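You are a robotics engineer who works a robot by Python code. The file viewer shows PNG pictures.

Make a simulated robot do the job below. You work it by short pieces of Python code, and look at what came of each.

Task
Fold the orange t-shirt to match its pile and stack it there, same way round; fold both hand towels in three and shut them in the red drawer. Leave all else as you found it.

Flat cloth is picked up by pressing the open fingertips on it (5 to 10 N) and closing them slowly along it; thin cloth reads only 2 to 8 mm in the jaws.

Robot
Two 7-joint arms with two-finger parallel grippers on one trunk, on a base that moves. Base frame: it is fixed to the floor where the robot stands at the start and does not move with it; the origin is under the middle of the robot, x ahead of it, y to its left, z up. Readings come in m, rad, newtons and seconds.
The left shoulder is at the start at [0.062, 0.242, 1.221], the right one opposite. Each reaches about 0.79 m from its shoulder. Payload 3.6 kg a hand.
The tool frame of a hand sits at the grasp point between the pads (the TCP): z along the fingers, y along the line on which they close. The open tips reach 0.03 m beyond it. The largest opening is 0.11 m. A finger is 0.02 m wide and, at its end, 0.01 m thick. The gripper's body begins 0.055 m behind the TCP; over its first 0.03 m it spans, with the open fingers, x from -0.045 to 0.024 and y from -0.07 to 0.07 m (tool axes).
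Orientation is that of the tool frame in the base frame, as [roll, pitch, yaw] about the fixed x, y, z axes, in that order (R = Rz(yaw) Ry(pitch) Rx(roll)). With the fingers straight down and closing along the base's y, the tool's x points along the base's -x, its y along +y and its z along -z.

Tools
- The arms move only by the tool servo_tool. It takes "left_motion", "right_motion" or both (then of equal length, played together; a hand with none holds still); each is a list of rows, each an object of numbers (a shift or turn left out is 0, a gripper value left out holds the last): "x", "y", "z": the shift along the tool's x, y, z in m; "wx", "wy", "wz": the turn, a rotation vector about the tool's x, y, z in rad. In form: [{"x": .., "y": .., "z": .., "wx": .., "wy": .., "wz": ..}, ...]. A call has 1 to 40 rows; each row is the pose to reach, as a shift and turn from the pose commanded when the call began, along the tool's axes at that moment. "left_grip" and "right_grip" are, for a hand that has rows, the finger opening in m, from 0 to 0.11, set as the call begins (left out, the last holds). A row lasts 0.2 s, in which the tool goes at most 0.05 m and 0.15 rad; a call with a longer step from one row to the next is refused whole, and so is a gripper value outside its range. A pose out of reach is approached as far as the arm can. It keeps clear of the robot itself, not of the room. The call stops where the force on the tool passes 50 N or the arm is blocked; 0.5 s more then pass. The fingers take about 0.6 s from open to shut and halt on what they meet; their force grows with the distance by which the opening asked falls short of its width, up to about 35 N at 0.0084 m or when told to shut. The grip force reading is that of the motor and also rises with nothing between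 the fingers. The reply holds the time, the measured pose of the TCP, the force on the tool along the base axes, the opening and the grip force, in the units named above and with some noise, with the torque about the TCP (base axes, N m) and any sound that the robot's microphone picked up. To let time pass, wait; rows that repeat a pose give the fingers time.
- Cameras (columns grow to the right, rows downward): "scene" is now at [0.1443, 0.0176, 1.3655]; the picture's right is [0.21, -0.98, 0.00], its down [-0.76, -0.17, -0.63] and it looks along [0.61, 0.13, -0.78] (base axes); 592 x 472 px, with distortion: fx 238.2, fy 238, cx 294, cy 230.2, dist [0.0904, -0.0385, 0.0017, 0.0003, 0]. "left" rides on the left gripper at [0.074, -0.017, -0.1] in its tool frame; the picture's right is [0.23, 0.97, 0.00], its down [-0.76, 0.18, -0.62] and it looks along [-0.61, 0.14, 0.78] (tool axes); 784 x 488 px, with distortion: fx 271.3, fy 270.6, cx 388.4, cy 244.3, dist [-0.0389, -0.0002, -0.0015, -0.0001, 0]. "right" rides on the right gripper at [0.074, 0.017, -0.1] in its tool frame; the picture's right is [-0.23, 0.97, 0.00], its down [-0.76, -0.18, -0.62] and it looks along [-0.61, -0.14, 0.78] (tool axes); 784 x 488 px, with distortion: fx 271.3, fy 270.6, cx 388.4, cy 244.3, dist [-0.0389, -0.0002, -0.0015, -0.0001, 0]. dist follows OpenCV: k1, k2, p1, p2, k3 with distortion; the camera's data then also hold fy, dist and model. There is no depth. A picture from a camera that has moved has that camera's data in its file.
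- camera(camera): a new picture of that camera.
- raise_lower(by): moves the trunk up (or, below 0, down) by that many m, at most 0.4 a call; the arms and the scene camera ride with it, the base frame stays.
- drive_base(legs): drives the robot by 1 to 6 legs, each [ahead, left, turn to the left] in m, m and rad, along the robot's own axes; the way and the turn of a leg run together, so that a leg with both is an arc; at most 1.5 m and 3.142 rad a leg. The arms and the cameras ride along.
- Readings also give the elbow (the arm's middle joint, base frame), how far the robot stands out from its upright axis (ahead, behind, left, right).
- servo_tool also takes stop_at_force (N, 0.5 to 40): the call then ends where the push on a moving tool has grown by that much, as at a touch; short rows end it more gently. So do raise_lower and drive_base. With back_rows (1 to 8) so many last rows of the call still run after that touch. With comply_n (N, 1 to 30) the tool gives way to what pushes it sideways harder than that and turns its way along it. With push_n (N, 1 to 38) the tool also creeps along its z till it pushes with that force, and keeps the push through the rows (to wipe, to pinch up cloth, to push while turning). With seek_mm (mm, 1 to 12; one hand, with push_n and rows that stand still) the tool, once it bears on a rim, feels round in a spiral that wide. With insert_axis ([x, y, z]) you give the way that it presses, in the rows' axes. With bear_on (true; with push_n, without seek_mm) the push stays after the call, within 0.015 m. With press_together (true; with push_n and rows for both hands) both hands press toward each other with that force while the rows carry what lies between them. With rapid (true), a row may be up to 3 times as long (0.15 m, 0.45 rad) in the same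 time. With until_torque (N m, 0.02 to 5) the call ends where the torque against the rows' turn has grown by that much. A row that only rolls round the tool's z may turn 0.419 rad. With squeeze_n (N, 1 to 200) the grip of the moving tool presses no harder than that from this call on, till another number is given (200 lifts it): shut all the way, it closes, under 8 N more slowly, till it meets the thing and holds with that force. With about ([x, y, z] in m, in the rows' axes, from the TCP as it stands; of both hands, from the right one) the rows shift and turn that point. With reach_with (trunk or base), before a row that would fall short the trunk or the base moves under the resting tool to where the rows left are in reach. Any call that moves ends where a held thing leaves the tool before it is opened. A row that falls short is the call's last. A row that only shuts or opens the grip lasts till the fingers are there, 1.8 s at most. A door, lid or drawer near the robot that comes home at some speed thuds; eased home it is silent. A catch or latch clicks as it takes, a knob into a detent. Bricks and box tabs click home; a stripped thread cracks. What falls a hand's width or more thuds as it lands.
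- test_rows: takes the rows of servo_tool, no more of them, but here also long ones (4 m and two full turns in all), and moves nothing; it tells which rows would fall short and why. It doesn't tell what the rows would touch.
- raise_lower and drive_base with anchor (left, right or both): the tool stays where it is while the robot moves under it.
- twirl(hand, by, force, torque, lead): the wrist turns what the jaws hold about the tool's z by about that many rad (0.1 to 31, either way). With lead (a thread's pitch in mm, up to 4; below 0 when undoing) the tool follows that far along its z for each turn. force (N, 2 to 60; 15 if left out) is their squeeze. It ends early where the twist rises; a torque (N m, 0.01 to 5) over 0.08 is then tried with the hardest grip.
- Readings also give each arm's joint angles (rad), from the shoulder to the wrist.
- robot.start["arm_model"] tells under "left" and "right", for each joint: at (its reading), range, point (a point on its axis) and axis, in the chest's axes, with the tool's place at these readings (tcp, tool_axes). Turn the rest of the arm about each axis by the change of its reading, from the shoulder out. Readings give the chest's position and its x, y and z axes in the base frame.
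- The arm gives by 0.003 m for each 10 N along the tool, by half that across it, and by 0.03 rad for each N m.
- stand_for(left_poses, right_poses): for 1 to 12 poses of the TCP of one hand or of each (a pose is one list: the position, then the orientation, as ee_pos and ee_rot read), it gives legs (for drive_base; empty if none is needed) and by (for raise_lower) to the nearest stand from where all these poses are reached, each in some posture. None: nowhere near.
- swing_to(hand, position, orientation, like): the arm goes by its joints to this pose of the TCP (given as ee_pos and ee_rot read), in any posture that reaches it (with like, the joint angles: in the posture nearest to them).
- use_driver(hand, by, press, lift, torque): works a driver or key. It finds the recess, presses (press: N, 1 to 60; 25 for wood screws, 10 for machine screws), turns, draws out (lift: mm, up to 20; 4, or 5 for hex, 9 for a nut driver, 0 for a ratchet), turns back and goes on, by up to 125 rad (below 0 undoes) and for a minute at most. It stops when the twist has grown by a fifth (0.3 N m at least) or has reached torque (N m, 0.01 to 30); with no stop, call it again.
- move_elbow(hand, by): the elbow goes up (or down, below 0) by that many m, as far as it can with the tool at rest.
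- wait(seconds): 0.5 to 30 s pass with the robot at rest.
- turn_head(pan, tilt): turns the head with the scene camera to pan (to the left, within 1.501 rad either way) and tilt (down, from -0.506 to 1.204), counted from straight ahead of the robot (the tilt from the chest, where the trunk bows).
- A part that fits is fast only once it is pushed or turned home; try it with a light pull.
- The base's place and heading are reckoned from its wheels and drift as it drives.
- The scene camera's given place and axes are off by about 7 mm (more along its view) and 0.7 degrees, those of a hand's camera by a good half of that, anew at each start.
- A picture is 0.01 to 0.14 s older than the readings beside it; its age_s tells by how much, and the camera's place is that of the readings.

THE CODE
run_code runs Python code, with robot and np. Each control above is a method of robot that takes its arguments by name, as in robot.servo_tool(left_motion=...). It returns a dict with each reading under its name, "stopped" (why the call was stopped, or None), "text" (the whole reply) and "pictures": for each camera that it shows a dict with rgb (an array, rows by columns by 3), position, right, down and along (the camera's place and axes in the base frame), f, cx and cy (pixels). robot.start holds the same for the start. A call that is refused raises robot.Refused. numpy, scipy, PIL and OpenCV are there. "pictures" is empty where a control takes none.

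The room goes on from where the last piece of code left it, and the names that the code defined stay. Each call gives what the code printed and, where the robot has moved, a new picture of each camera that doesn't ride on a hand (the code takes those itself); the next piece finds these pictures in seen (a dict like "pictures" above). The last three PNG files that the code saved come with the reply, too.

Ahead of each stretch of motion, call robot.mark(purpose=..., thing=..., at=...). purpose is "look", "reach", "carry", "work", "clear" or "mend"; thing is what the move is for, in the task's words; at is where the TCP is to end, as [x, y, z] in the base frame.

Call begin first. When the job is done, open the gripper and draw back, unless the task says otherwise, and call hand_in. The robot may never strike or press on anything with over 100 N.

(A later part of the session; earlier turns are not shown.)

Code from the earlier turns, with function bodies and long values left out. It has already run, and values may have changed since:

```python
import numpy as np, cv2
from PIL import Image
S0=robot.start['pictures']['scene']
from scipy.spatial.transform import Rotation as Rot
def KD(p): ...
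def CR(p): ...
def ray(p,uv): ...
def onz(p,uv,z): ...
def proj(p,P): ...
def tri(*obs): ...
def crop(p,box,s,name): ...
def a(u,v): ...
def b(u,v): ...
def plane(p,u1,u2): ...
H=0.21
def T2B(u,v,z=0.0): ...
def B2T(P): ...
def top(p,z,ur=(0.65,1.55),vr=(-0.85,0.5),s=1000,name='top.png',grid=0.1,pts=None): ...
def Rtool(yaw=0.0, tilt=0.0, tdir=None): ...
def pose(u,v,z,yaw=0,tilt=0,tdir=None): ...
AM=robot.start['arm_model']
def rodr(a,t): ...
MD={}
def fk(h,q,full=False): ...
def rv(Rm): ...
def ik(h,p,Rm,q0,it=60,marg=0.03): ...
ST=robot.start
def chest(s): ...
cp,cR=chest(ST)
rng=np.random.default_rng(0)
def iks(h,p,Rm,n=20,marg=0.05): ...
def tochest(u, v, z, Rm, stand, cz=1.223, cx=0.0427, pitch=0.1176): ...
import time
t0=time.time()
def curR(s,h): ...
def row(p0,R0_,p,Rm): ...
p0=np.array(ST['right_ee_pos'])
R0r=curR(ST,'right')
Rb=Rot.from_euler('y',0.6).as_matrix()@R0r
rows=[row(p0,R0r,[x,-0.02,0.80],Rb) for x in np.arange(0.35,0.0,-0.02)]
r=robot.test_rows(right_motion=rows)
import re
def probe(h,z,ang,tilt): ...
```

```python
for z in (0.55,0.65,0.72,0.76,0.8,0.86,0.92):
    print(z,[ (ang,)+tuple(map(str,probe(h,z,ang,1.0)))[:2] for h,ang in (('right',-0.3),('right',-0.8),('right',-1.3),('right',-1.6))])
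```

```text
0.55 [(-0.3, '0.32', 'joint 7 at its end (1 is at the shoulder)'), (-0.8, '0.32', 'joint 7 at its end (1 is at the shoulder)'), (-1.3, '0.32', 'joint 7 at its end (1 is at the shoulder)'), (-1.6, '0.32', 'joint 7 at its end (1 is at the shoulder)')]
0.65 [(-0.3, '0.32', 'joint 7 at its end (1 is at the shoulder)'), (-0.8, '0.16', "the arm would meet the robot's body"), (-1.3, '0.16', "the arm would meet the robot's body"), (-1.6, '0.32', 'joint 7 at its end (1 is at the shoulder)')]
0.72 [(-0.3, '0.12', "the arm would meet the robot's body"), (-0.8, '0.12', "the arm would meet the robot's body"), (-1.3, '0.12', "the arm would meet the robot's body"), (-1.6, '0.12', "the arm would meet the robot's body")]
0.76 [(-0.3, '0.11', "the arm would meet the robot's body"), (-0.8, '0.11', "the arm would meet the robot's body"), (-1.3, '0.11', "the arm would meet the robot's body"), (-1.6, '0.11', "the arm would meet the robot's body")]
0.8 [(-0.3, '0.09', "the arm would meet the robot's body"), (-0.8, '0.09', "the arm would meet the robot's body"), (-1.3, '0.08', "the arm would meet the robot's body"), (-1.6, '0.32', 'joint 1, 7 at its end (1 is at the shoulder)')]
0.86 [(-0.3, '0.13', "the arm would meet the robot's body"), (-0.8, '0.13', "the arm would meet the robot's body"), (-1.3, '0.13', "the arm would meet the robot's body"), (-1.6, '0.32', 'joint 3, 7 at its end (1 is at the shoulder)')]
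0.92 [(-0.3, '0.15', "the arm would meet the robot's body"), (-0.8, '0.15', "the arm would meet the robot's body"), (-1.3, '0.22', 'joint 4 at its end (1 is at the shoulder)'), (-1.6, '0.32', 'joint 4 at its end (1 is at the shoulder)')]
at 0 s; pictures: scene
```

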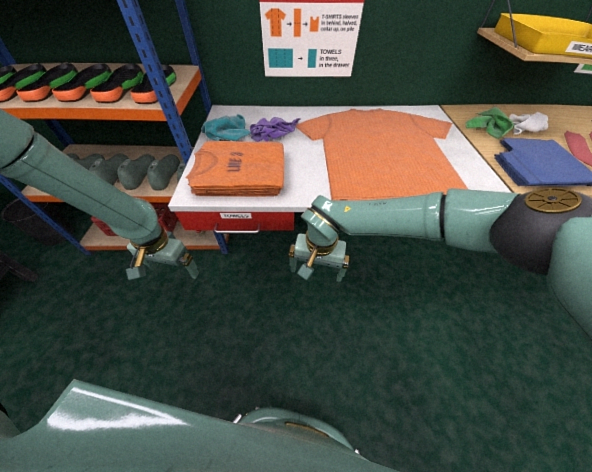

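```python
def Rgen(yaw,lean=(0,0)):
    # lean: (toward +u, toward +v) of fingertips, rad, as rotation vector after yaw
    a=np.hypot(*lean)
    return Rtool(yaw,a,np.arctan2(lean[1],lean[0])) if a>1e-9 else Rtool(yaw)
def margin(h,q):
    r=MD[h]['rng']; return np.minimum(q-r[:,0],r[:,1]-q)
def relax(h,p,Rm,q,n=6):
    r=MD[h]['rng']; mid=r.mean(1); w=(r[:,1]-r[:,0])/2
    for k in range(n):
        pp,RR,P,A=fk(h,q,True); J=np.r_[np.cross(A,pp-P).T,0.25*A.T]
        nv=np.linalg.svd(J)[2][-1]; g=-((q-mid)/w)**3/w
        q2,e=ik(h,p,Rm,q+np.clip(nv@g*1.0,-0.1,0.1)*nv,it=8)
        if e<1e-3: q=q2
    return q
def follow(h,wps,stand,q0,cz=1.123,n=3):
    qs=[];q=q0;worst=0
    for i,(u,v,z,Rm) in enumerate(wps):
        for t in ([1.0] if i==0 else np.arange(1,n+1)/n):
            if i==0: pos=(u,v,z);Ri=Rm
            else:
                a_=wps[i-1]; pos=np.array(a_[:3])*(1-t)+np.array((u,v,z))*t; Ri=a_[3]@Rot.from_rotvec(t*rv(a_[3].T@Rm)).as_matrix()
            p,Rc=tochest(*pos,Ri,stand,cz); q,e=ik(h,p,Rc,q,it=25); worst=max(worst,e)
            if e<1e-3: q=relax(h,p,Rc,q,2)
        qs.append(q)
    return np.array(qs),worst
def search(h,wps,stand,cz=1.123,n=14):
    p,Rc=tochest(*wps[0][:3],wps[0][3],stand,cz); res=[]
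    for q in iks(h,p,Rc,n):
        q=relax(h,p,Rc,q,12)
        if any(np.abs(q-r_[0][0]).max()<0.5 for r_ in res): continue
        qs,w=follow(h,wps,stand,q,cz); res.append((qs,w))
    for qs,w in res:
        print(h,'err %.3f'%w,'marg %.2f'%min(margin(h,q).min() for q in qs),'elb',fk(h,qs[0],True)[2][3].round(2),'\n   ',qs[0].round(2),qs[-1].round(2))
    return res
st1=(0.53,0.03,-1.3)
wl=[(1.27,-0.05,0.80,Rgen(0,(0.5,0))),(1.27,-0.247,0.96,Rgen(0,(0.5,-0.1))),(1.27,-0.444,0.81,Rgen(-0.3,(0.5,-0.3)))]
wr=[(0.79,-0.165,0.80,Rgen(0,(0.2,0))),(0.79,-0.247,0.87,Rgen(0,(0.2,0))),(0.79,-0.33,0.81,Rgen(0,(0.2,0)))]
a1=search('left',wl,st1); a2=search('right',wr,st1)
st2=(0.53,-0.22,-1.3)
wl2=[(1.26,-0.70,0.80,Rgen(-0.55,(0.55,-0.34))),(1.26,-0.523,0.95,Rgen(-0.2,(0.5,-0.3))),(1.26,-0.346,0.81,Rgen(0.0,(0.4,-0.3)))]
wr2=[(0.79,-0.61,0.80,Rgen(0,(0.3,0))),(0.79,-0.523,0.87,Rgen(0,(0.3,-0.1))),(0.79,-0.436,0.81,Rgen(0,(0.3,-0.2)))]
print('fold2'); b1=search('left',wl2,st2); b2=search('right',wr2,st2)
```

```text
left err 0.001 marg 0.16 elb [ 0.02  0.44 -0.24] 
    [-0.09  0.61  0.82  1.72  0.91 -1.91  1.27] [ 1.31  0.51 -0.44  0.19  0.63 -1.    0.95]
left err 0.058 marg 0.03 elb [0.19 0.47 0.12] 
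    [-0.85  2.38 -0.74  1.72 -0.4  -0.23 -2.23] [-1.12  2.54  0.06  1.07 -1.19  0.34 -1.89]
left err 0.026 marg 0.03 elb [ 0.28  0.32 -0.16] 
    [1.02 0.16 1.59 1.72 2.   1.56 2.14] [1.38 0.16 1.52 0.63 1.71 0.92 2.97]
left err 0.001 marg 0.16 elb [ 0.31  0.33 -0.07] 
    [ 1.36  0.21  1.84  1.72 -0.52 -1.25 -0.47] [ 1.37  0.38  1.27  0.19 -1.   -0.92  0.73]
left err 0.058 marg 0.03 elb [-0.05  0.53 -0.09] 
    [-0.84  1.13  0.74  1.72 -2.75  1.39 -2.25] [-1.12  2.54  0.06  1.07 -1.19  0.34 -1.89]
left err 0.001 marg 0.16 elb [-0.03  0.55  0.  ] 
    [ 1.33  1.8  -1.82  1.72  1.22 -1.02  1.86] [ 1.35  0.55 -1.11  0.19  1.22 -0.95  1.  ]
right err 0.046 marg 0.03 elb [ 0.3  -0.1  -0.03] 
    [ 1.51 -0.37 -1.89  1.58 -2.28  1.39 -2.79] [ 1.97 -0.35 -2.34  1.37 -1.4   0.7  -2.97]
right err 0.000 marg 0.03 elb [ 0.19 -0.1  -0.22] 
    [ 0.61 -0.37 -1.25  1.58  2.65  2.34  2.41] [ 0.77 -0.37 -0.85  1.3   2.69  2.24  2.05]
right err 0.000 marg 0.10 elb [ 0.28 -0.12 -0.13] 
    [ 1.12 -0.3  -1.62  1.58  1.51 -1.85  1.14] [ 1.27 -0.16 -1.48  1.3   1.61 -1.69  0.64]
fold2
left err 0.000 marg 0.44 elb [ 0.27  0.41 -0.08] 
    [ 1.21  0.63 -0.91  0.48  0.94 -1.    0.96] [ 0.46  1.85 -1.17  1.7   1.28 -0.43  1.79]
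left err 0.000 marg 0.44 elb [ 0.28  0.41 -0.04] 
    [ 1.43  0.67 -1.82  0.48 -2.    0.8  -2.51] [ 1.09  1.82 -1.62  1.7  -2.13  0.62 -1.78]
left err 0.000 marg 0.45 elb [ 0.28  0.39 -0.09] 
    [ 1.13  0.53 -0.33  0.48  0.53 -1.07  0.83] [-0.18  0.69  0.82  1.7   1.19 -1.71  1.28]
left err 0.000 marg 0.45 elb [ 0.27  0.41 -0.06] 
    [ 1.31  0.67 -1.34  0.48  1.23 -0.92  1.02] [ 0.79  1.83 -1.4   1.7   1.31 -0.53  1.72]
left err 0.000 marg 0.38 elb [ 0.31  0.34 -0.07] 
    [ 1.32  0.22  1.39  0.48 -0.99 -0.85  0.29] [ 1.37  0.25  1.83  1.7  -0.26 -1.62 -0.31]
right err 0.000 marg 0.12 elb [ 0.3  -0.18 -0.12] 
    [ 1.16 -0.11 -1.35  1.28  1.47 -1.63  0.49] [ 1.17 -0.28 -1.68  1.68  1.34 -1.88  1.25]
right err 0.000 marg 0.03 elb [ 0.22 -0.11 -0.2 ] 
    [ 0.72 -0.37 -0.71  1.28  2.73  2.08  2.01] [ 0.46 -0.37 -1.22  1.68  2.3   2.31  2.26]
right err 0.045 marg 0.03 elb [ 0.32 -0.18 -0.08] 
    [ 1.32 -0.09 -1.57  1.28 -2.36  1.43  2.82] [ 1.19 -0.3  -1.59  1.55 -2.83  1.86  2.97]
at 0 s; pictures: none, as the robot has not moved
```

```python
qL=np.array([1.2,0.7,-1.0,0.9,1.0,-1.2,1.0]); qR=np.array([1.15,-0.1,-1.4,1.3,1.47,-1.6,0.6])
wl=[(1.27,-0.05,0.80,Rgen(0,(0.5,0))),(1.27,-0.247,0.96,Rgen(0,(0.5,-0.1))),(1.27,-0.444,0.81,Rgen(-0.2,(0.5,-0.3)))]
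wr=[(0.79,-0.165,0.80,Rgen(0,(0.45,0))),(0.79,-0.247,0.87,Rgen(0,(0.45,0))),(0.79,-0.33,0.81,Rgen(0,(0.45,0)))]
wl2=[(1.26,-0.70,0.80,Rgen(-0.55,(0.5,-0.31))),(1.26,-0.523,0.95,Rgen(-0.2,(0.5,-0.3))),(1.26,-0.346,0.81,Rgen(0.0,(0.4,-0.3)))]
wr2=[(0.79,-0.61,0.80,Rgen(0,(0.45,0))),(0.79,-0.523,0.87,Rgen(0,(0.45,-0.1))),(0.79,-0.436,0.81,Rgen(0,(0.45,-0.2)))]
for nm,A,B,vs in (('f1',wl,wr,(0.05,-0.02,-0.08)),('f2',wl2,wr2,(-0.16,-0.22,-0.28))):
  for hd in (-0.8,-1.0,-1.2):
    for v in vs:
        st=(0.535,v,hd)
        ql,el=follow('left',A,st,qL); qr,er=follow('right',B,st,qR)
        print(nm,hd,v,'L err %.3f J4 %.2f-%.2f J6 %.2f'%(el,ql[:,3].min(),ql[:,3].max(),ql[:,5].max()),'| R err %.3f J2 %.2f J4 %.2f-%.2f J6 %.2f'%(er,qr[:,1].min(),qr[:,3].min(),qr[:,3].max(),qr[:,5].min()))
```

```text
f1 -0.8 0.05 L err 0.115 J4 0.46-1.34 J6 -0.98 | R err 0.000 J2 0.32 J4 2.00-2.20 J6 -1.81
f1 -0.8 -0.02 L err 0.071 J4 0.06-1.50 J6 -0.86 | R err 0.000 J2 0.12 J4 2.11-2.24 J6 -1.96
f1 -0.8 -0.08 L err 0.027 J4 0.46-1.58 J6 -1.06 | R err 0.000 J2 -0.05 J4 2.05-2.23 J6 -2.09
f1 -1.0 0.05 L err 0.076 J4 0.06-1.55 J6 -0.88 | R err 0.000 J2 0.14 J4 1.80-2.02 J6 -1.73
f1 -1.0 -0.02 L err 0.024 J4 0.46-1.66 J6 -1.09 | R err 0.000 J2 -0.02 J4 1.92-2.08 J6 -1.87
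f1 -1.0 -0.08 L err 0.000 J4 0.70-1.71 J6 -1.00 | R err 0.000 J2 -0.17 J4 1.95-2.09 J6 -1.99
f1 -1.2 0.05 L err 0.032 J4 0.46-1.68 J6 -1.11 | R err 0.000 J2 -0.04 J4 1.58-1.84 J6 -1.68
f1 -1.2 -0.02 L err 0.000 J4 0.69-1.75 J6 -0.82 | R err 0.000 J2 -0.17 J4 1.73-1.92 J6 -1.80
f1 -1.2 -0.08 L err 0.000 J4 1.08-1.77 J6 -0.60 | R err 0.000 J2 -0.28 J4 1.82-1.95 J6 -1.92
f2 -0.8 -0.16 L err 0.147 J4 0.06-0.12 J6 -0.76 | R err 0.000 J2 0.38 J4 1.83-2.15 J6 -1.95
f2 -0.8 -0.22 L err 0.105 J4 0.06-0.06 J6 -0.81 | R err 0.000 J2 0.22 J4 1.97-2.21 J6 -2.09
f2 -0.8 -0.28 L err 0.105 J4 0.06-0.06 J6 -0.84 | R err 0.000 J2 0.03 J4 2.07-2.24 J6 -2.19
f2 -1.0 -0.16 L err 0.099 J4 0.06-0.50 J6 -1.00 | R err 0.000 J2 0.19 J4 1.60-1.99 J6 -1.84
f2 -1.0 -0.22 L err 0.057 J4 0.50-1.58 J6 -1.04 | R err 0.000 J2 0.05 J4 1.76-2.03 J6 -1.96
f2 -1.0 -0.28 L err 0.015 J4 0.52-1.66 J6 -0.87 | R err 0.000 J2 -0.10 J4 1.88-2.08 J6 -2.09
f2 -1.2 -0.16 L err 0.059 J4 0.50-1.61 J6 -0.91 | R err 0.000 J2 -0.00 J4 1.34-1.83 J6 -1.73
f2 -1.2 -0.22 L err 0.017 J4 0.50-1.69 J6 -0.66 | R err 0.000 J2 -0.11 J4 1.54-1.87 J6 -1.86
f2 -1.2 -0.28 L err 0.000 J4 0.79-1.74 J6 -0.42 | R err 0.000 J2 -0.23 J4 1.68-1.92 J6 -2.00
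at 0 s; pictures: none, as the robot has not moved
```

```python
qR2=np.array(ST['right_joint angles'])
for nm,h,q0,sg in (('L','left',qL,1),('Rneg','right',qR,-1),('Rpos','right',np.array([1.0,0.3,-1.0,1.4,-1.2,1.4,-1.0]),-1)):
    for pos in ((0.45,0.2*sg,0.8),(0.35,0.0,0.8),(0.45,0.15*sg,1.2)):
        out=[]
        for yaw in (-1.2,0,1.2):
            p,Rc=tochest(*pos,Rtool(yaw,0.3,0),(0,0,0),1.123); q,e=ik(h,p,Rc,q0); q=relax(h,p,Rc,q,15)
            out.append(str(q.round(1))+('' if e<1e-3 else 'X'))
        print(nm,pos,*out)
```

```text
L (0.45, 0.2, 0.8) [ 1.1  0.8 -1.3  2.   1.4 -1.8  0.5] [ 1.   0.8 -1.2  2.   1.4 -1.8  1.7] [ 0.8  0.8 -1.   2.   1.4 -1.9  2.9]
L (0.35, 0.0, 0.8) [ 1.3  0.2 -1.7  2.   1.5 -2.   1.3] [ 1.3  0.2 -1.7  2.   1.5 -2.   2.5] [ 0.1 -0.4 -0.6  2.   0.4 -2.5  2.5]
L (0.45, 0.15, 1.2) [ 2.3  0.6 -1.5  1.7  2.6 -2.2  0.7] [ 2.4  0.6 -1.6  1.7  2.6 -2.1  1.9] [ 2.5  0.6 -1.8  1.7  2.6 -1.9  2.9]
Rneg (0.45, -0.2, 0.8) [ 0.9  0.8 -1.1  2.   1.4 -1.9  2.9] [ 1.   0.8 -1.3  2.   1.4 -1.8  1.7] [ 1.1  0.8 -1.3  2.   1.4 -1.7  0.5]
Rneg (0.35, 0.0, 0.8) [ 0.1 -0.4 -0.6  2.   0.4 -2.5  2.5] [ 1.3  0.2 -1.7  2.   1.5 -2.   2.5] [ 1.3  0.2 -1.7  2.   1.5 -2.   1.3]
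Rneg (0.45, -0.15, 1.2) [ 2.5  0.6 -1.8  1.7  2.6 -1.9  2.9] [ 2.4  0.6 -1.6  1.7  2.6 -2.1  1.9] [ 2.3  0.6 -1.5  1.7  2.6 -2.2  0.7]
Rpos (0.45, -0.2, 0.8) [ 1.5  0.8 -1.8  2.  -2.6  1.4 -1. ] [ 1.6  0.8 -2.   2.  -2.5  1.3 -2.1] [ 1.2  0.8 -1.5  2.   1.4 -1.6  0.5]
Rpos (0.35, 0.0, 0.8) [ 1.7  0.1 -2.1  2.  -2.5  1.5 -0.3] [ 1.7  0.1 -2.1  2.  -2.5  1.5 -1.4] [ 1.3  0.2 -1.7  2.   1.5 -2.   1.3]
Rpos (0.45, -0.15, 1.2) [ 2.4  0.6 -1.6  1.7 -1.9  2.1 -1.5] [ 2.4  0.6 -1.7  1.7 -1.9  2.  -2.7] [ 2.3  0.6 -1.6  1.7 -2.   2.1  2.4]
at 0 s; pictures: none, as the robot has not moved
```

```python
S=dict(robot.start)
def upd(r):
    for k,v in r.items():
        if k!='pictures': S[k]=v
    return r
def show():
    x,y,th=S['robot x, y, heading']; b_=B2T([x,y,0])
    print('t',S['clock'],'stop',S['stopped'],'stand',b_[:2].round(3),round(th-H,3),'chest',S['chest position'],'pitch',round(-S['chest axes'][0][2],3))
    for h in ('left','right'):
        print(' ',h,B2T(S[h+'_ee_pos']).round(4),'F',S[h+'_contact_force'],'open',S[h+'_opening'],S[h+'_finger_force'],'q',np.round(S[h+'_joint angles'],2),'elb',B2T(S[h+'_elbow']).round(2))
    extra=[l for l in S['text'].split('\n') if not re.match(r'(clock|left_|right_|trunk travel|robot x|stands out|chest |head pan)',l)]
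    if extra: print('  >>',extra)
def eul(Rm): return list(map(float,Rot.from_matrix(Rm).as_euler('xyz')))
def fl(p): return [float(x) for x in p]
Rz=lambda a: Rot.from_euler('z',a).as_matrix()
hd=-1.25
cp,cR=chest(S)
tg={}
for h,p,q0,ln in (('left',[0.24,0.52,1.04],[0.5,0.9,-0.3,2.0,1.2,-1.9,1.9],0.45),('right',[0.30,0.10,1.03],qR,0.35)):
    Rm=Rz(-hd-H)@Rgen(0,(ln,0))
    q,e=ik(h,cR.T@(np.array(p)-cp),cR.T@Rm,q0); q=relax(h,cR.T@(np.array(p)-cp),cR.T@Rm,q,15)
    print(h,q.round(2),e,fk(h,q,True)[2][3]); tg[h]=(p,Rm,q)
```

```text
left [-0.83  0.99  1.14  2.48  1.89 -2.41  2.4 ] 8.23886734783266e-05 [-0.0821  0.5173 -0.1085]
right [ 1.62  0.07 -1.57  2.08  1.75 -1.61  1.26] 8.747477250282367e-06 [ 0.3322 -0.2356  0.0174]
at 0 s; pictures: none, as the robot has not moved
```

```python
h='left';p=[0.28,0.62,1.03];Rm=Rz(-hd-H)@Rgen(0,(0.45,0))
q,e=ik(h,cR.T@(np.array(p)-cp),cR.T@Rm,[0.3,0.9,0.2,1.9,1.2,-1.8,1.6]); print(q.round(2),e,fk(h,q,True)[2][3]); tg[h]=(p,Rm,q)
robot.mark(purpose='reach',thing='orange t-shirt',at=fl(T2B(1.27,-0.08,0.80)))
for h in ('left','right'):
    p,Rm,q=tg[h]
    upd(robot.swing_to(hand=h,position=fl(p),orientation=eul(Rm),like=fl(q))); 
show()
upd(robot.raise_lower(by=-0.1)); show(); print(S['stands out'],S['trunk travel left (down, up)'])
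```

```text
[-0.37  0.94  0.92  2.07  1.68 -2.44  1.97] 1.9749711351507826e-06 [-0.0238  0.5068 -0.161 ]
t 7.4 stop None stand [0.002 0.002] -0.206 chest [0.0423, 0.0008, 1.2232] pitch 0.117
  left [0.4036 0.5483 1.0294] F [-0.1, 0.4, 0.3] open 0.11 0.0 q [-0.4   0.96  0.93  2.07  1.67 -2.4   1.97] elb [0.1  0.5  1.07]
  right [0.3147 0.0353 1.0294] F [0.2, 0.4, -0.5] open 0.11 0.0 q [ 1.65  0.07 -1.59  2.08  1.75 -1.58  1.25] elb [ 0.32 -0.31  1.21]
t 9.2 stop None stand [0.002 0.002] -0.206 chest [0.076, 0.0003, 1.1223] pitch 0.211
  left [0.4035 0.5484 0.9303] F [-0.1, 0.1, -0.1] open 0.11 0.0 q [-0.8   0.99  1.22  2.14  1.66 -2.07  1.88] elb [0.08 0.51 1.03]
  right [0.3141 0.0357 0.9303] F [0.2, 0.5, -0.3] open 0.11 0.1 q [ 2.03 -0.   -1.76  2.16  1.72 -1.25  1.33] elb [ 0.35 -0.29  1.19]
[0.47, 0.27, 0.66, 0.3] [-0.236, 0.527]
at 9 s; pictures: scene
```

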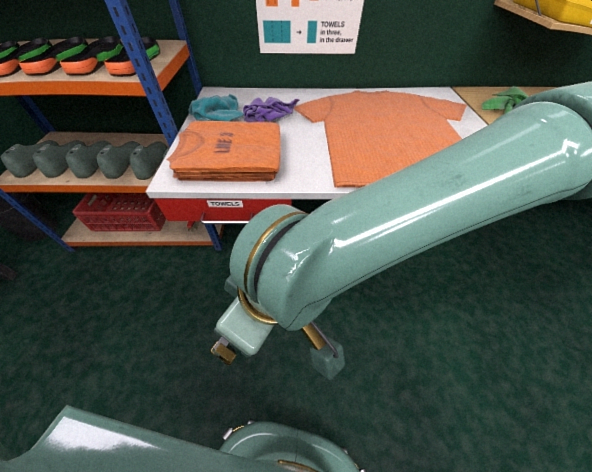

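```python
S1=seen['scene']
def cam(n): return robot.camera(camera=n)['pictures'][n]
def sv(p,name): Image.fromarray(p['rgb']).save(name)
sv(cam('left'),'l.png'); sv(cam('right'),'r.png')
def curpose(h): return np.array(S[h+'_ee_pos']),curR(S,h)
def virt(stand):
    x,y,th=S['robot x, y, heading']
    Rv=Rz(th-(H+stand[2])); o=T2B(stand[0],stand[1])
    return lambda w:(Rv@(T2B(*w[:3])-o)+np.array([x,y,0]),Rv@w[3])
def trows(h,wps,f=None):
    p0,R0_=curpose(h)
    if f is None: f=lambda w:(T2B(*w[:3]),w[3])
    return [row(p0,R0_,*f(w)) for w in wps]
wl=[(1.27,-0.08,0.80,Rgen(0,(0.5,0))),(1.27,-0.247,0.94,Rgen(0,(0.5,-0.1))),(1.27,-0.414,0.81,Rgen(-0.1,(0.5,-0.2)))]
for ln in (0.2,0.4):
  wr=[(0.80,-0.165,0.80,Rgen(0,(ln,0))),(0.80,-0.247,0.87,Rgen(0,(ln,0))),(0.80,-0.33,0.81,Rgen(0,(ln,0)))]
  for st in [(0.535,0.0,-1.25),(0.535,0.04,-1.25),(0.535,0.08,-1.25),(0.535,0.05,-1.1)]:
    f=virt(st)
    print(ln,st,robot.test_rows(left_motion=trows('left',wl,f),right_motion=trows('right',wr,f))['text'])
for z in (0.62,0.68,0.74,0.78,0.84):
    p0,R0_=curpose('right'); out=[]
    for ang in (0.0,0.6):
        Rb=Rz(ang)@Rot.from_euler('y',0.7).as_matrix()@Rz(np.pi/2)@np.diag([-1,1,-1.])
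        rs=np.arange(0.30,0.0,-0.01)
        t=robot.test_rows(right_motion=[row(p0,R0_,[r*np.cos(ang),r*np.sin(ang),z],Rb) for r in rs])['text']
        m=re.search(r'\(row (\d+): ([^;]*);',t); out.append((round(float(rs[int(m.group(1))-1]),2),m.group(2)) if m else t)
    print(z,out)
```

```text
0.2 (0.535, 0.0, -1.25) right hand would fall short: row 1, 2 (row 1: the arm would meet the robot's body; short by 0.153 m and 0.122 rad; another posture of the arm reaches the last pose; with reach_with the robot looks for a place from which the rows are in reach)
0.2 (0.535, 0.04, -1.25) every row is in reach
0.2 (0.535, 0.08, -1.25) left hand would fall short: row 3 (row 3: the arm is stretched; short by 0.006 m and 0.0 rad; the last pose is in reach with the trunk moved by -0.1 m; with reach_with the robot looks for a place from which the rows are in reach)
0.2 (0.535, 0.05, -1.1) left hand would fall short: row 3 (row 3: the arm is stretched; short by 0.016 m and 0.0 rad; the last pose is in reach with the trunk moved by -0.1 m; with reach_with the robot looks for a place from which the rows are in reach)
0.4 (0.535, 0.0, -1.25) right hand would fall short: row 1, 2 (row 1: the arm would meet the robot's body; short by 0.155 m and 0.035 rad; another posture of the arm reaches the last pose; with reach_with the robot looks for a place from which the rows are in reach)
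0.4 (0.535, 0.04, -1.25) every row is in reach
0.4 (0.535, 0.08, -1.25) left hand would fall short: row 3 (row 3: the arm is stretched; short by 0.006 m and 0.0 rad; the last pose is in reach with the trunk moved by -0.1 m; with reach_with the robot looks for a place from which the rows are in reach)
0.4 (0.535, 0.05, -1.1) left hand would fall short: row 3 (row 3: the arm is stretched; short by 0.016 m and 0.0 rad; the last pose is in reach with the trunk moved by -0.1 m; with reach_with the robot looks for a place from which the rows are in reach)
0.62 [(0.17, "the arm would meet the robot's body"), (0.3, 'joint 2 at its end (1 is at the shoulder)')]
0.68 [(0.13, "the arm would meet the robot's body"), (0.3, 'joint 2 at its end (1 is at the shoulder)')]
0.74 [(0.14, "the arm would meet the robot's body"), (0.3, 'joint 2 at its end (1 is at the shoulder)')]
0.78 [(0.18, "the arm would meet the robot's body"), (0.3, 'joint 2 at its end (1 is at the shoulder)')]
0.84 [(0.23, "the arm would meet the robot's body"), (0.3, 'joint 2 at its end (1 is at the shoulder)')]
at 9 s; pictures: scene, l.png, r.png
```

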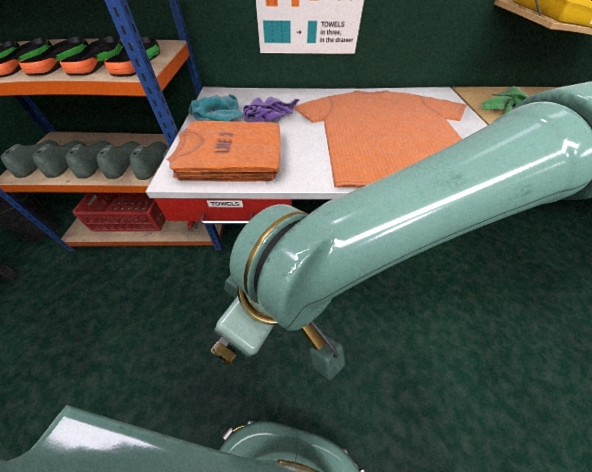

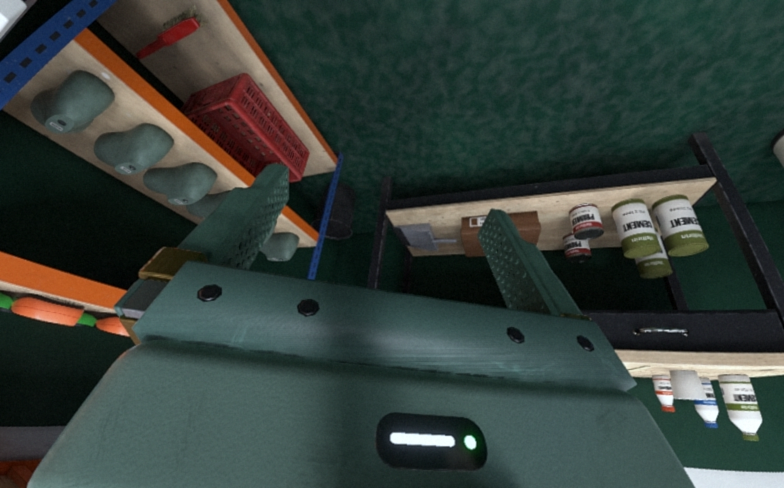

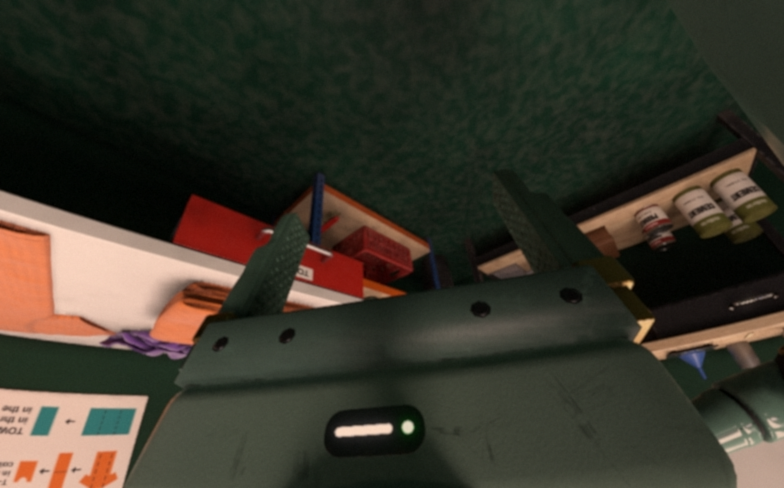

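```python
def leg_to(u,v,hd,frm=None):
    x,y,th=S['robot x, y, heading'] if frm is None else frm
    d=Rz(-th)@(T2B(u,v)-np.array([x,y,0])); a=H+hd-th
    k=1.0 if abs(a)<1e-6 else (a/2)/np.sin(a/2)
    t=Rz(-a/2)@d*k
    return [float(t[0]),float(t[1]),float(a)]
lg=leg_to(0.43,0.05,-1.25); print(lg)
upd(robot.drive_base(legs=[lg])); show()
upd(robot.turn_head(pan=0.75,tilt=0.6)); 
```

```text
[0.3010250588176581, 0.33536113322228667, -1.044]
t 13.1 stop None stand [0.433 0.038] -1.25 chest [0.4538, 0.0619, 1.1224] pitch 0.211
  left [ 1.1097 -0.0334  0.93  ] F [0.2, 0.0, 0.0] open 0.11 0.0 q [-0.8   0.99  1.22  2.14  1.65 -2.07  1.88] elb [0.92 0.22 1.03]
  right [ 0.6221 -0.2154  0.9299] F [0.2, 0.0, -0.3] open 0.11 0.0 q [ 2.03 -0.   -1.76  2.16  1.72 -1.25  1.33] elb [ 0.36 -0.41  1.19]
  >> ['cut short: leg 1']
at 14 s; pictures: scene
```

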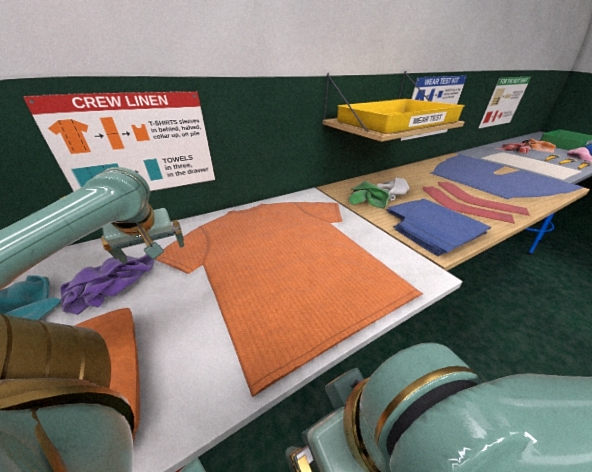

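```python
print(S['text']); print({k:S[k] for k in S if 'cut' in k})
S2=seen['scene']; top(S2,0.77)
L2=cam('left');R2=cam('right'); sv(L2,'l.png'); sv(R2,'r.png')
```

```text
clock: 14.5
left_ee_pos: [1.0926, 0.1986, 0.9297]
left_ee_rot: [-3.14, 0.45, -2.932]
left_contact_force: [0.0, 0.0, 0.1]
left_torque: [0.01, 0.01, 0.01]
left_opening: 0.11
left_finger_force: 0.1
left_joint angles: [-0.799, 0.984, 1.222, 2.142, 1.653, -2.068, 1.881]
left_elbow: [0.8491, 0.411, 1.031]
right_ee_pos: [0.6536, -0.081, 0.9297]
right_ee_rot: [3.14, 0.347, -2.93]
right_contact_force: [0.2, 0.2, -0.4]
right_torque: [-0.02, 0.01, -0.02]
right_opening: 0.11
right_finger_force: 0.0
right_joint angles: [2.032, -0.002, -1.765, 2.157, 1.723, -1.251, 1.332]
right_elbow: [0.4339, -0.3239, 1.1902]
trunk travel left (down, up): [-0.236, 0.527]
robot x, y, heading: [0.4154, 0.1272, -1.04]
stands out: [0.47, 0.32, 0.66, 0.3]
chest position: [0.4542, 0.0617, 1.1223]
chest axes: [[0.4931, -0.8438, -0.2116], [0.8633, 0.5046, -0.0003], [0.107, -0.1825, 0.9774]]
head pan, tilt: [0.749, 0.6]
{'cut short': 'leg 1'}
at 14 s; pictures: top.png, l.png, r.png
```

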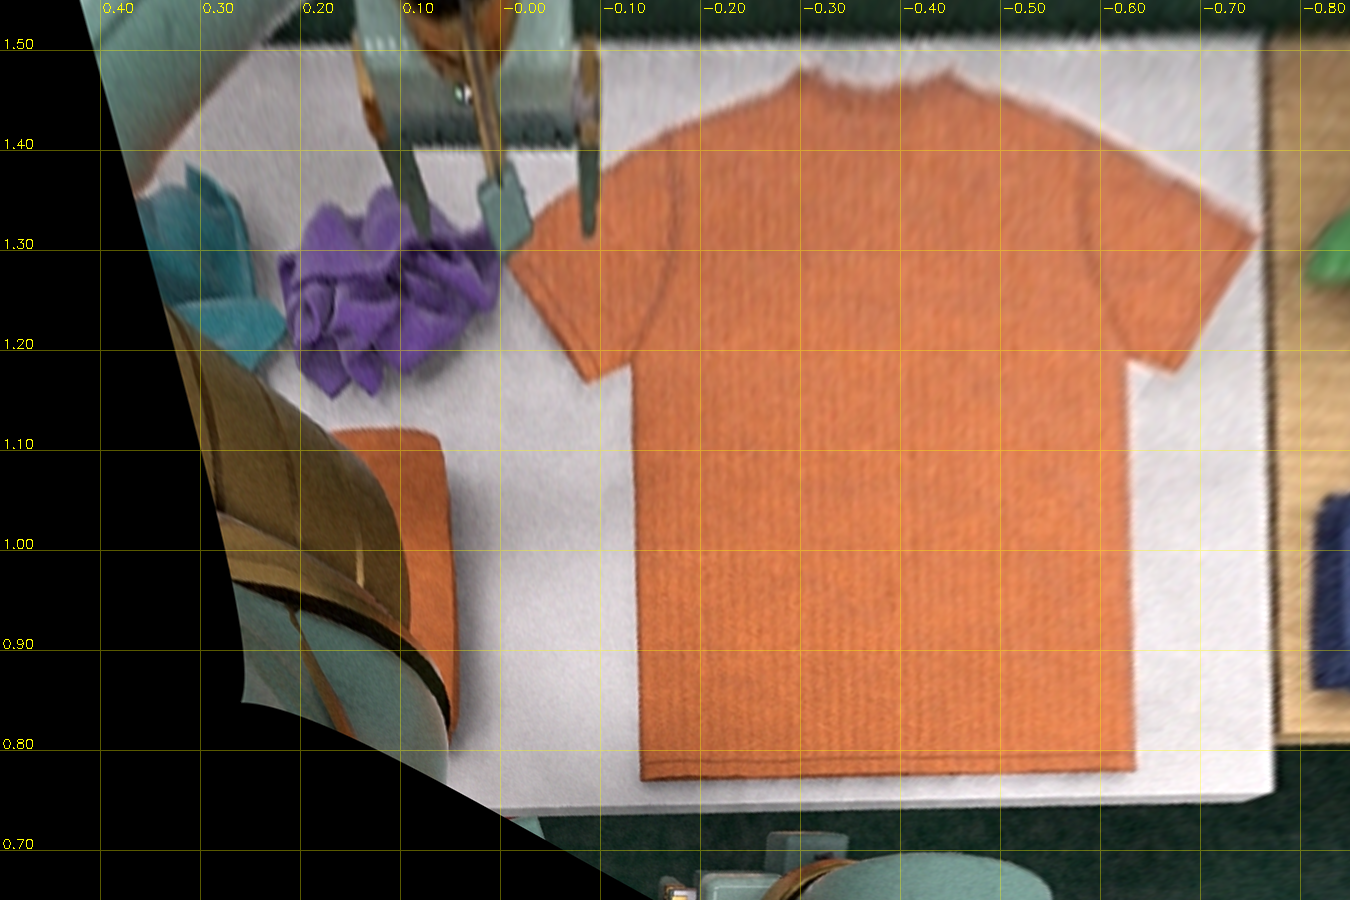

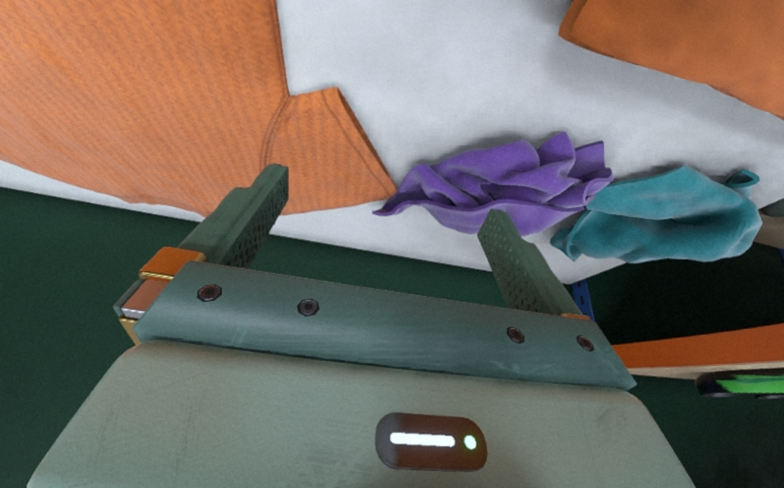

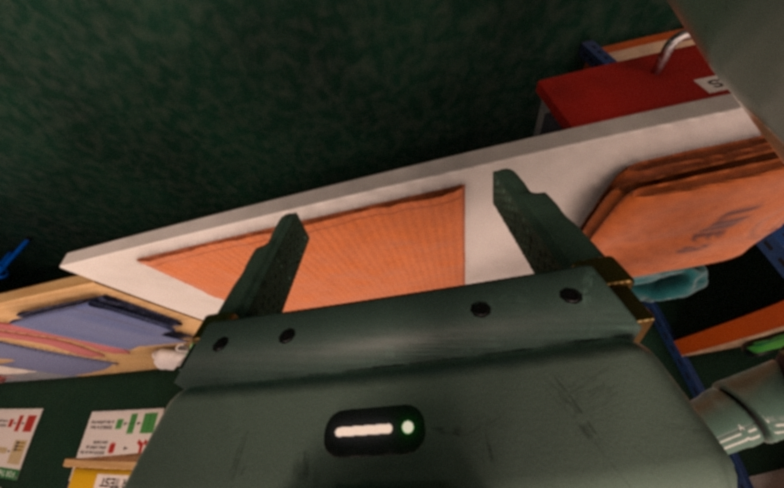

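```python
def s2(u,v): return proj(S2,[T2B(u,v,0.77)])[0]
for n,o in [('hemL',[(R2,(464,185)),(S2,s2(0.769,-0.140))]),('hemR',[(R2,(139,260)),(S2,s2(0.779,-0.636))]),('tabR',[(R2,(60,266)),(S2,s2(0.759,-0.775))]),('pit',[(L2,(289.5,96)),(S2,s2(1.186,-0.131))]),('slv',[(L2,(336,86)),(S2,s2(1.166,-0.087))])]:
    X,e=tri(*o); print(n,B2T(X),e)
top(L2,0.77,ur=(0.95,1.55),vr=(-0.5,0.5),name='a.png',s=1300); top(R2,0.77,ur=(0.65,1.25),vr=(-0.8,0.4),name='b.png');
```

```text
hemL [ 0.7665 -0.1426  0.7799] [0.0035, 0.0035]
hemR [ 0.7728 -0.6149  0.7882] [0.0029, 0.0029]
tabR [ 0.7568 -0.7599  0.7802] [0.0025, 0.0025]
pit [ 1.1733 -0.1282  0.7765] [0.0038, 0.0038]
slv [ 1.1442 -0.0855  0.7864] [0.0027, 0.0027]
at 14 s; pictures: a.png, b.png
```

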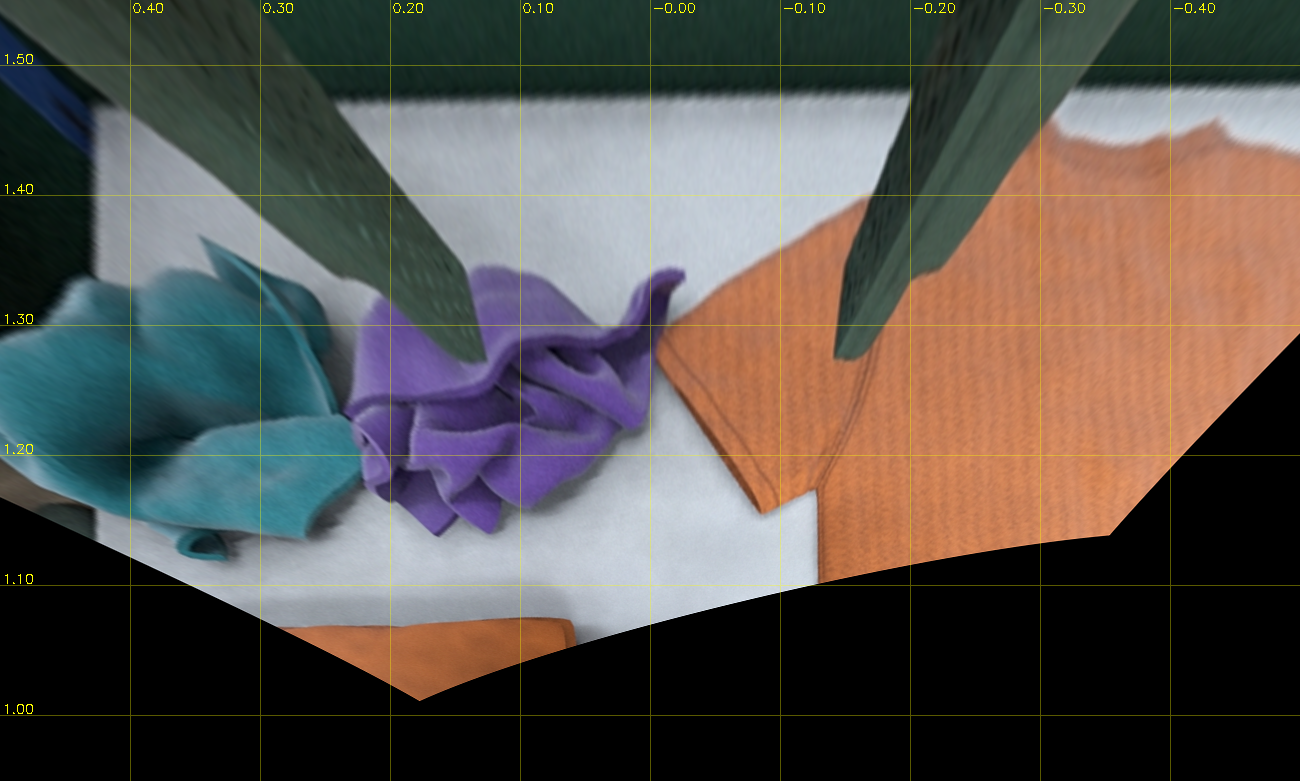

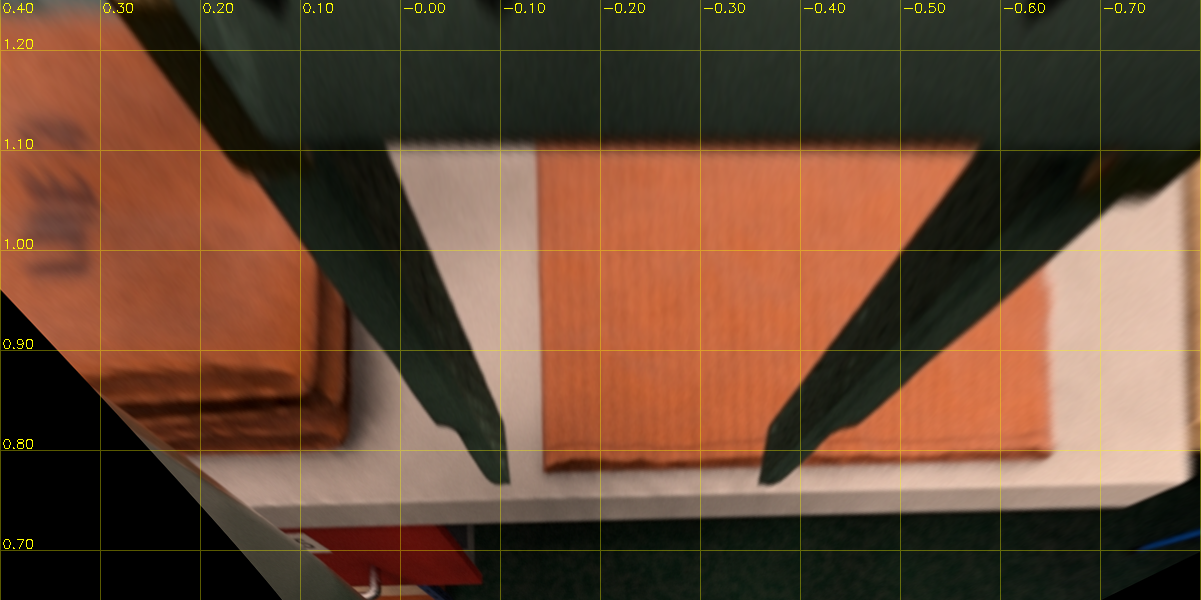

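```python
H=0.23
top(S2,0.78,name='a.png')
ims=[top(p,0.825,ur=(0.7,1.2),vr=(-0.05,0.45),name='t.png',grid=0.05) is None or np.array(Image.open('t.png')) for p in (S0,S1,R2,S2)]
Image.fromarray(np.vstack([np.hstack(ims[:2]),np.hstack(ims[2:])])).save('b.png')
import os; os.remove('t.png')
```

```text
at 14 s; pictures: a.png, b.png
```

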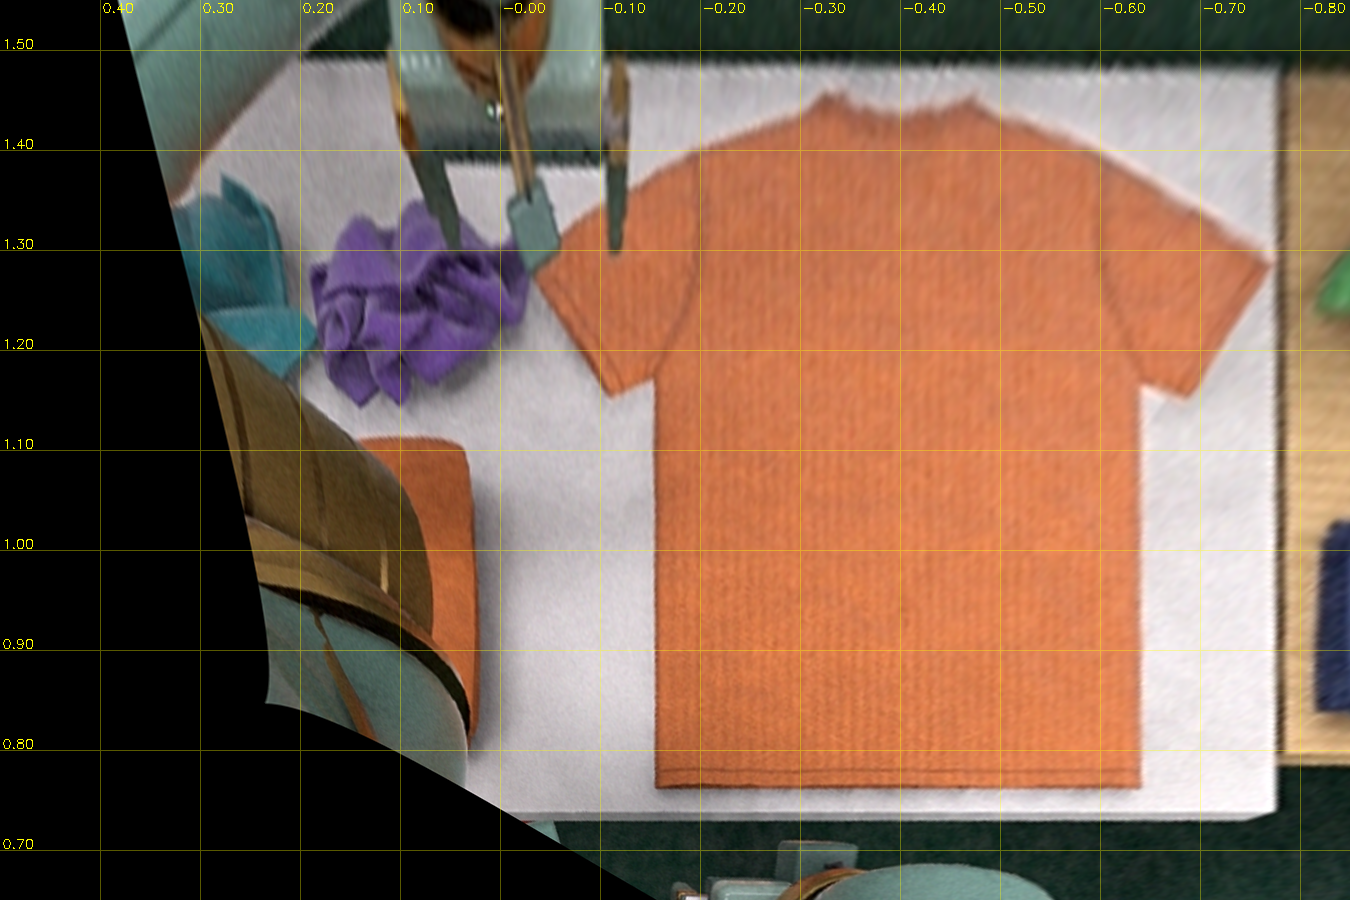

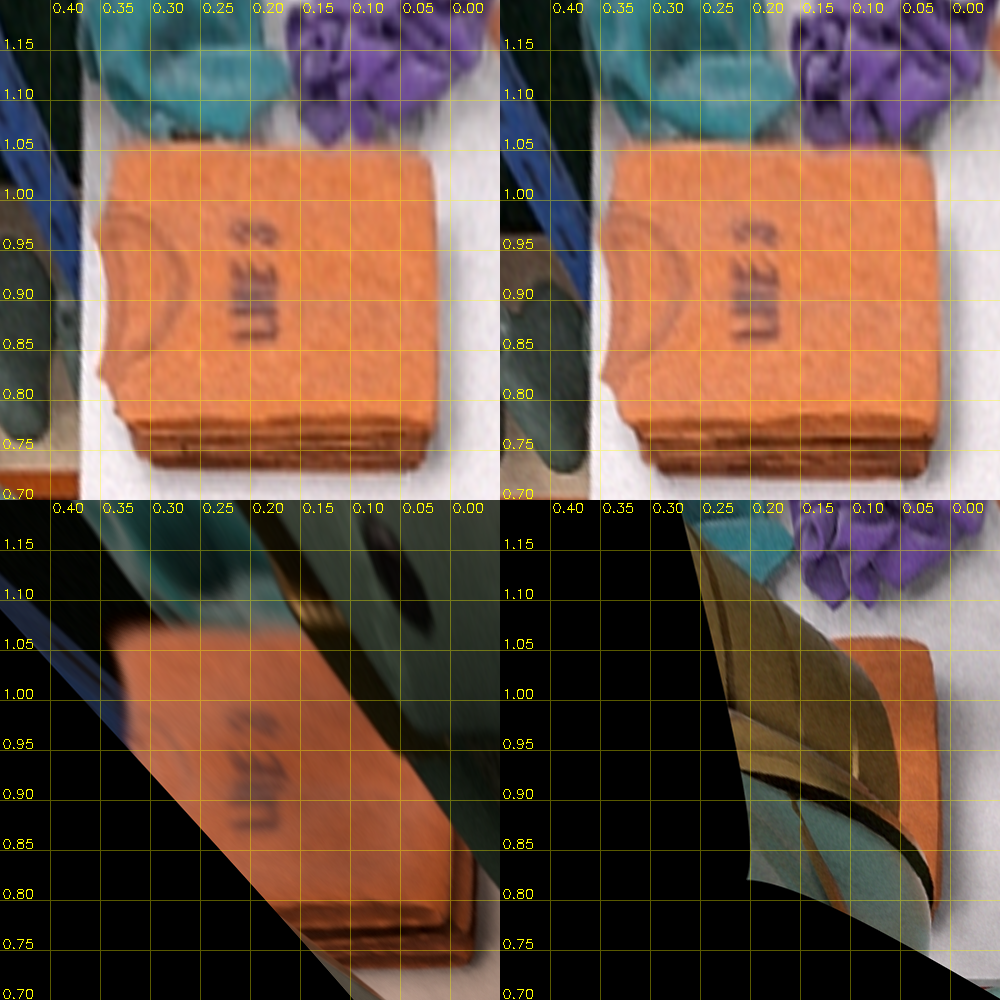

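```python
from scipy.interpolate import PchipInterpolator
ZT=0.778
def tipof(h):
    p,Rm=curpose(h); return B2T(p+0.03*Rm[:,2])
def W(u,v,z,Rm):   # waypoint given by the fingertip point -> TCP pose in base frame
    return (T2B(u,v,z)-0.03*Rm[:,2],Rm)
def plan(paths,speed=0.2,wspeed=0.6,n=None,ease=True,ts=None):
    # paths: {hand:[(p,R),...]} ; all hands share waypoint timing
    K=max(len(v) for v in paths.values()); D={}
    for h,w in paths.items():
        p0,R0_=curpose(h); w=[(p0,R0_)]+list(w)
        P=np.array([x[0] for x in w]); V=np.array([rv(R0_.T@x[1]) for x in w]); D[h]=(p0,R0_,P,V)
    seg=np.zeros(K)
    for h,(p0,R0_,P,V) in D.items():
        if len(P)==K+1: seg=np.maximum(seg,np.maximum(np.linalg.norm(np.diff(P,axis=0),axis=1)/speed,np.linalg.norm(np.diff(V,axis=0),axis=1)/wspeed))
    seg=np.maximum(seg,1e-3); T=np.r_[0,np.cumsum(seg)]/seg.sum()
    N=n or max(1,int(np.ceil(seg.sum()/0.2)))
    while True:
        s=np.arange(1,N+1)/N
        if ease and N>=4: s=s-0.45*np.sin(2*np.pi*s)/(2*np.pi)
        out={};ok=True
        for h,(p0,R0_,P,V) in D.items():
            Th=T if len(P)==K+1 else np.linspace(0,1,len(P))
            X=PchipInterpolator(Th,np.c_[P,V])(s)
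            A=np.vstack([np.r_[p0,0,0,0],X])
            Rs=Rot.from_rotvec(A[:,3:]); dw=(Rs[:-1].inv()*Rs[1:]).magnitude()
            if np.linalg.norm(np.diff(A[:,:3],axis=0),axis=1).max()>0.0485 or dw.max()>0.145: ok=False
            out[h+'_motion']=[dict(zip(('x','y','z','wx','wy','wz'),fl(np.r_[R0_.T@(x[:3]-p0),x[3:]]))) for x in X]
        if ok: break
        N+=1
    return out
def go(paths,speed=0.2,wspeed=0.6,n=None,ease=True,test=True,quiet=False,**kw):
    m=plan(paths,speed,wspeed,n,ease)
    N=len(next(iter(m.values()))); assert N<=40,N
    if test:
        t=robot.test_rows(**m)['text']
        if 'every row is in reach' not in t: raise RuntimeError(t)
    r=upd(robot.servo_tool(**m,**kw))
    if not quiet: show(); print('  tips',tipof('left').round(4),tipof('right').round(4))
    return r
def chk(paths,**kw):
    m=plan(paths,**kw); print(len(next(iter(m.values()))),robot.test_rows(**m)['text'])
robot.mark(purpose='reach',thing='orange t-shirt',at=fl(T2B(1.265,-0.085,0.81)))
upd(robot.drive_base(legs=[leg_to(0.536,0.05,-1.27)])); show()
RL=Rgen(0,(0.45,0)); RR=Rgen(0,(0.2,0))
pp={'left':[W(1.27,-0.088,0.835,RL)],'right':[W(0.785,-0.188,0.825,RR)]}
chk(pp)
```

```text
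t 15.9 stop None stand [0.539 0.048] -1.274 chest [0.5497, 0.1051, 1.1222] pitch 0.211
  left [ 1.2118 -0.0378  0.9304] F [0.1, -0.1, 0.1] open 0.11 0.0 q [-0.8   0.99  1.22  2.14  1.66 -2.07  1.88] elb [1.02 0.23 1.03]
  right [ 0.7203 -0.2081  0.93  ] F [0.5, -0.1, -0.2] open 0.11 0.1 q [ 2.03 -0.   -1.76  2.16  1.72 -1.25  1.33] elb [ 0.45 -0.39  1.19]
3 every row is in reach
at 16 s; pictures: scene
```

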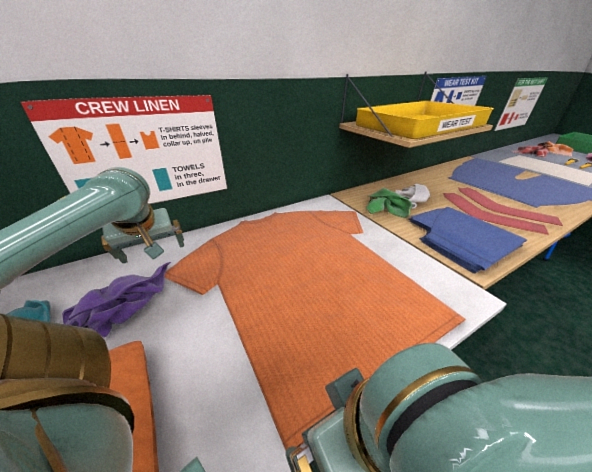

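```python
S3=seen['scene']
go(pp,speed=0.12,left_grip=0.045,right_grip=0.04)
L3=cam('left');R3=cam('right')
def mark_img(p,pts,name,s=1.5):
    im=cv2.resize(p['rgb'],None,fx=s,fy=s,interpolation=cv2.INTER_CUBIC)
    for q in proj(p,[T2B(*x) for x in pts]) if len(pts) else []:
        cv2.circle(im,(int((q[0]+.5)*s),int((q[1]+.5)*s)),3,(0,255,255),-1)
    Image.fromarray(im).save(name)
mark_img(L3,[(1.27,-0.088+d,0.782) for d in (-0.0275,0,0.0275)],'l.png')
mark_img(R3,[(0.785,-0.188+d,0.782) for d in (-0.025,0,0.025)],'r.png')
```

```text
t 18.3 stop None stand [0.539 0.048] -1.274 chest [0.5511, 0.1058, 1.1224] pitch 0.212
  left [ 1.2578 -0.0873  0.8619] F [0.1, 0.4, 0.1] open 0.0451 0.0 q [-0.69  1.18  0.86  1.87  1.41 -1.73  1.83] elb [1.06 0.18 1.04]
  right [ 0.7802 -0.1876  0.8538] F [0.1, 0.1, -0.3] open 0.0403 0.1 q [ 1.89 -0.29 -1.88  1.79  1.79 -1.27  1.2 ] elb [ 0.53 -0.36  1.14]
  >> ["left joints allow a turn about the tool's z of: [4.712, -1.222]", "right joints allow a turn about the tool's z of: [1.92, -4.189]"]
  tips [ 1.2709 -0.0872  0.8349] [ 0.7861 -0.1876  0.8244]
at 18 s; pictures: scene, l.png, r.png
```

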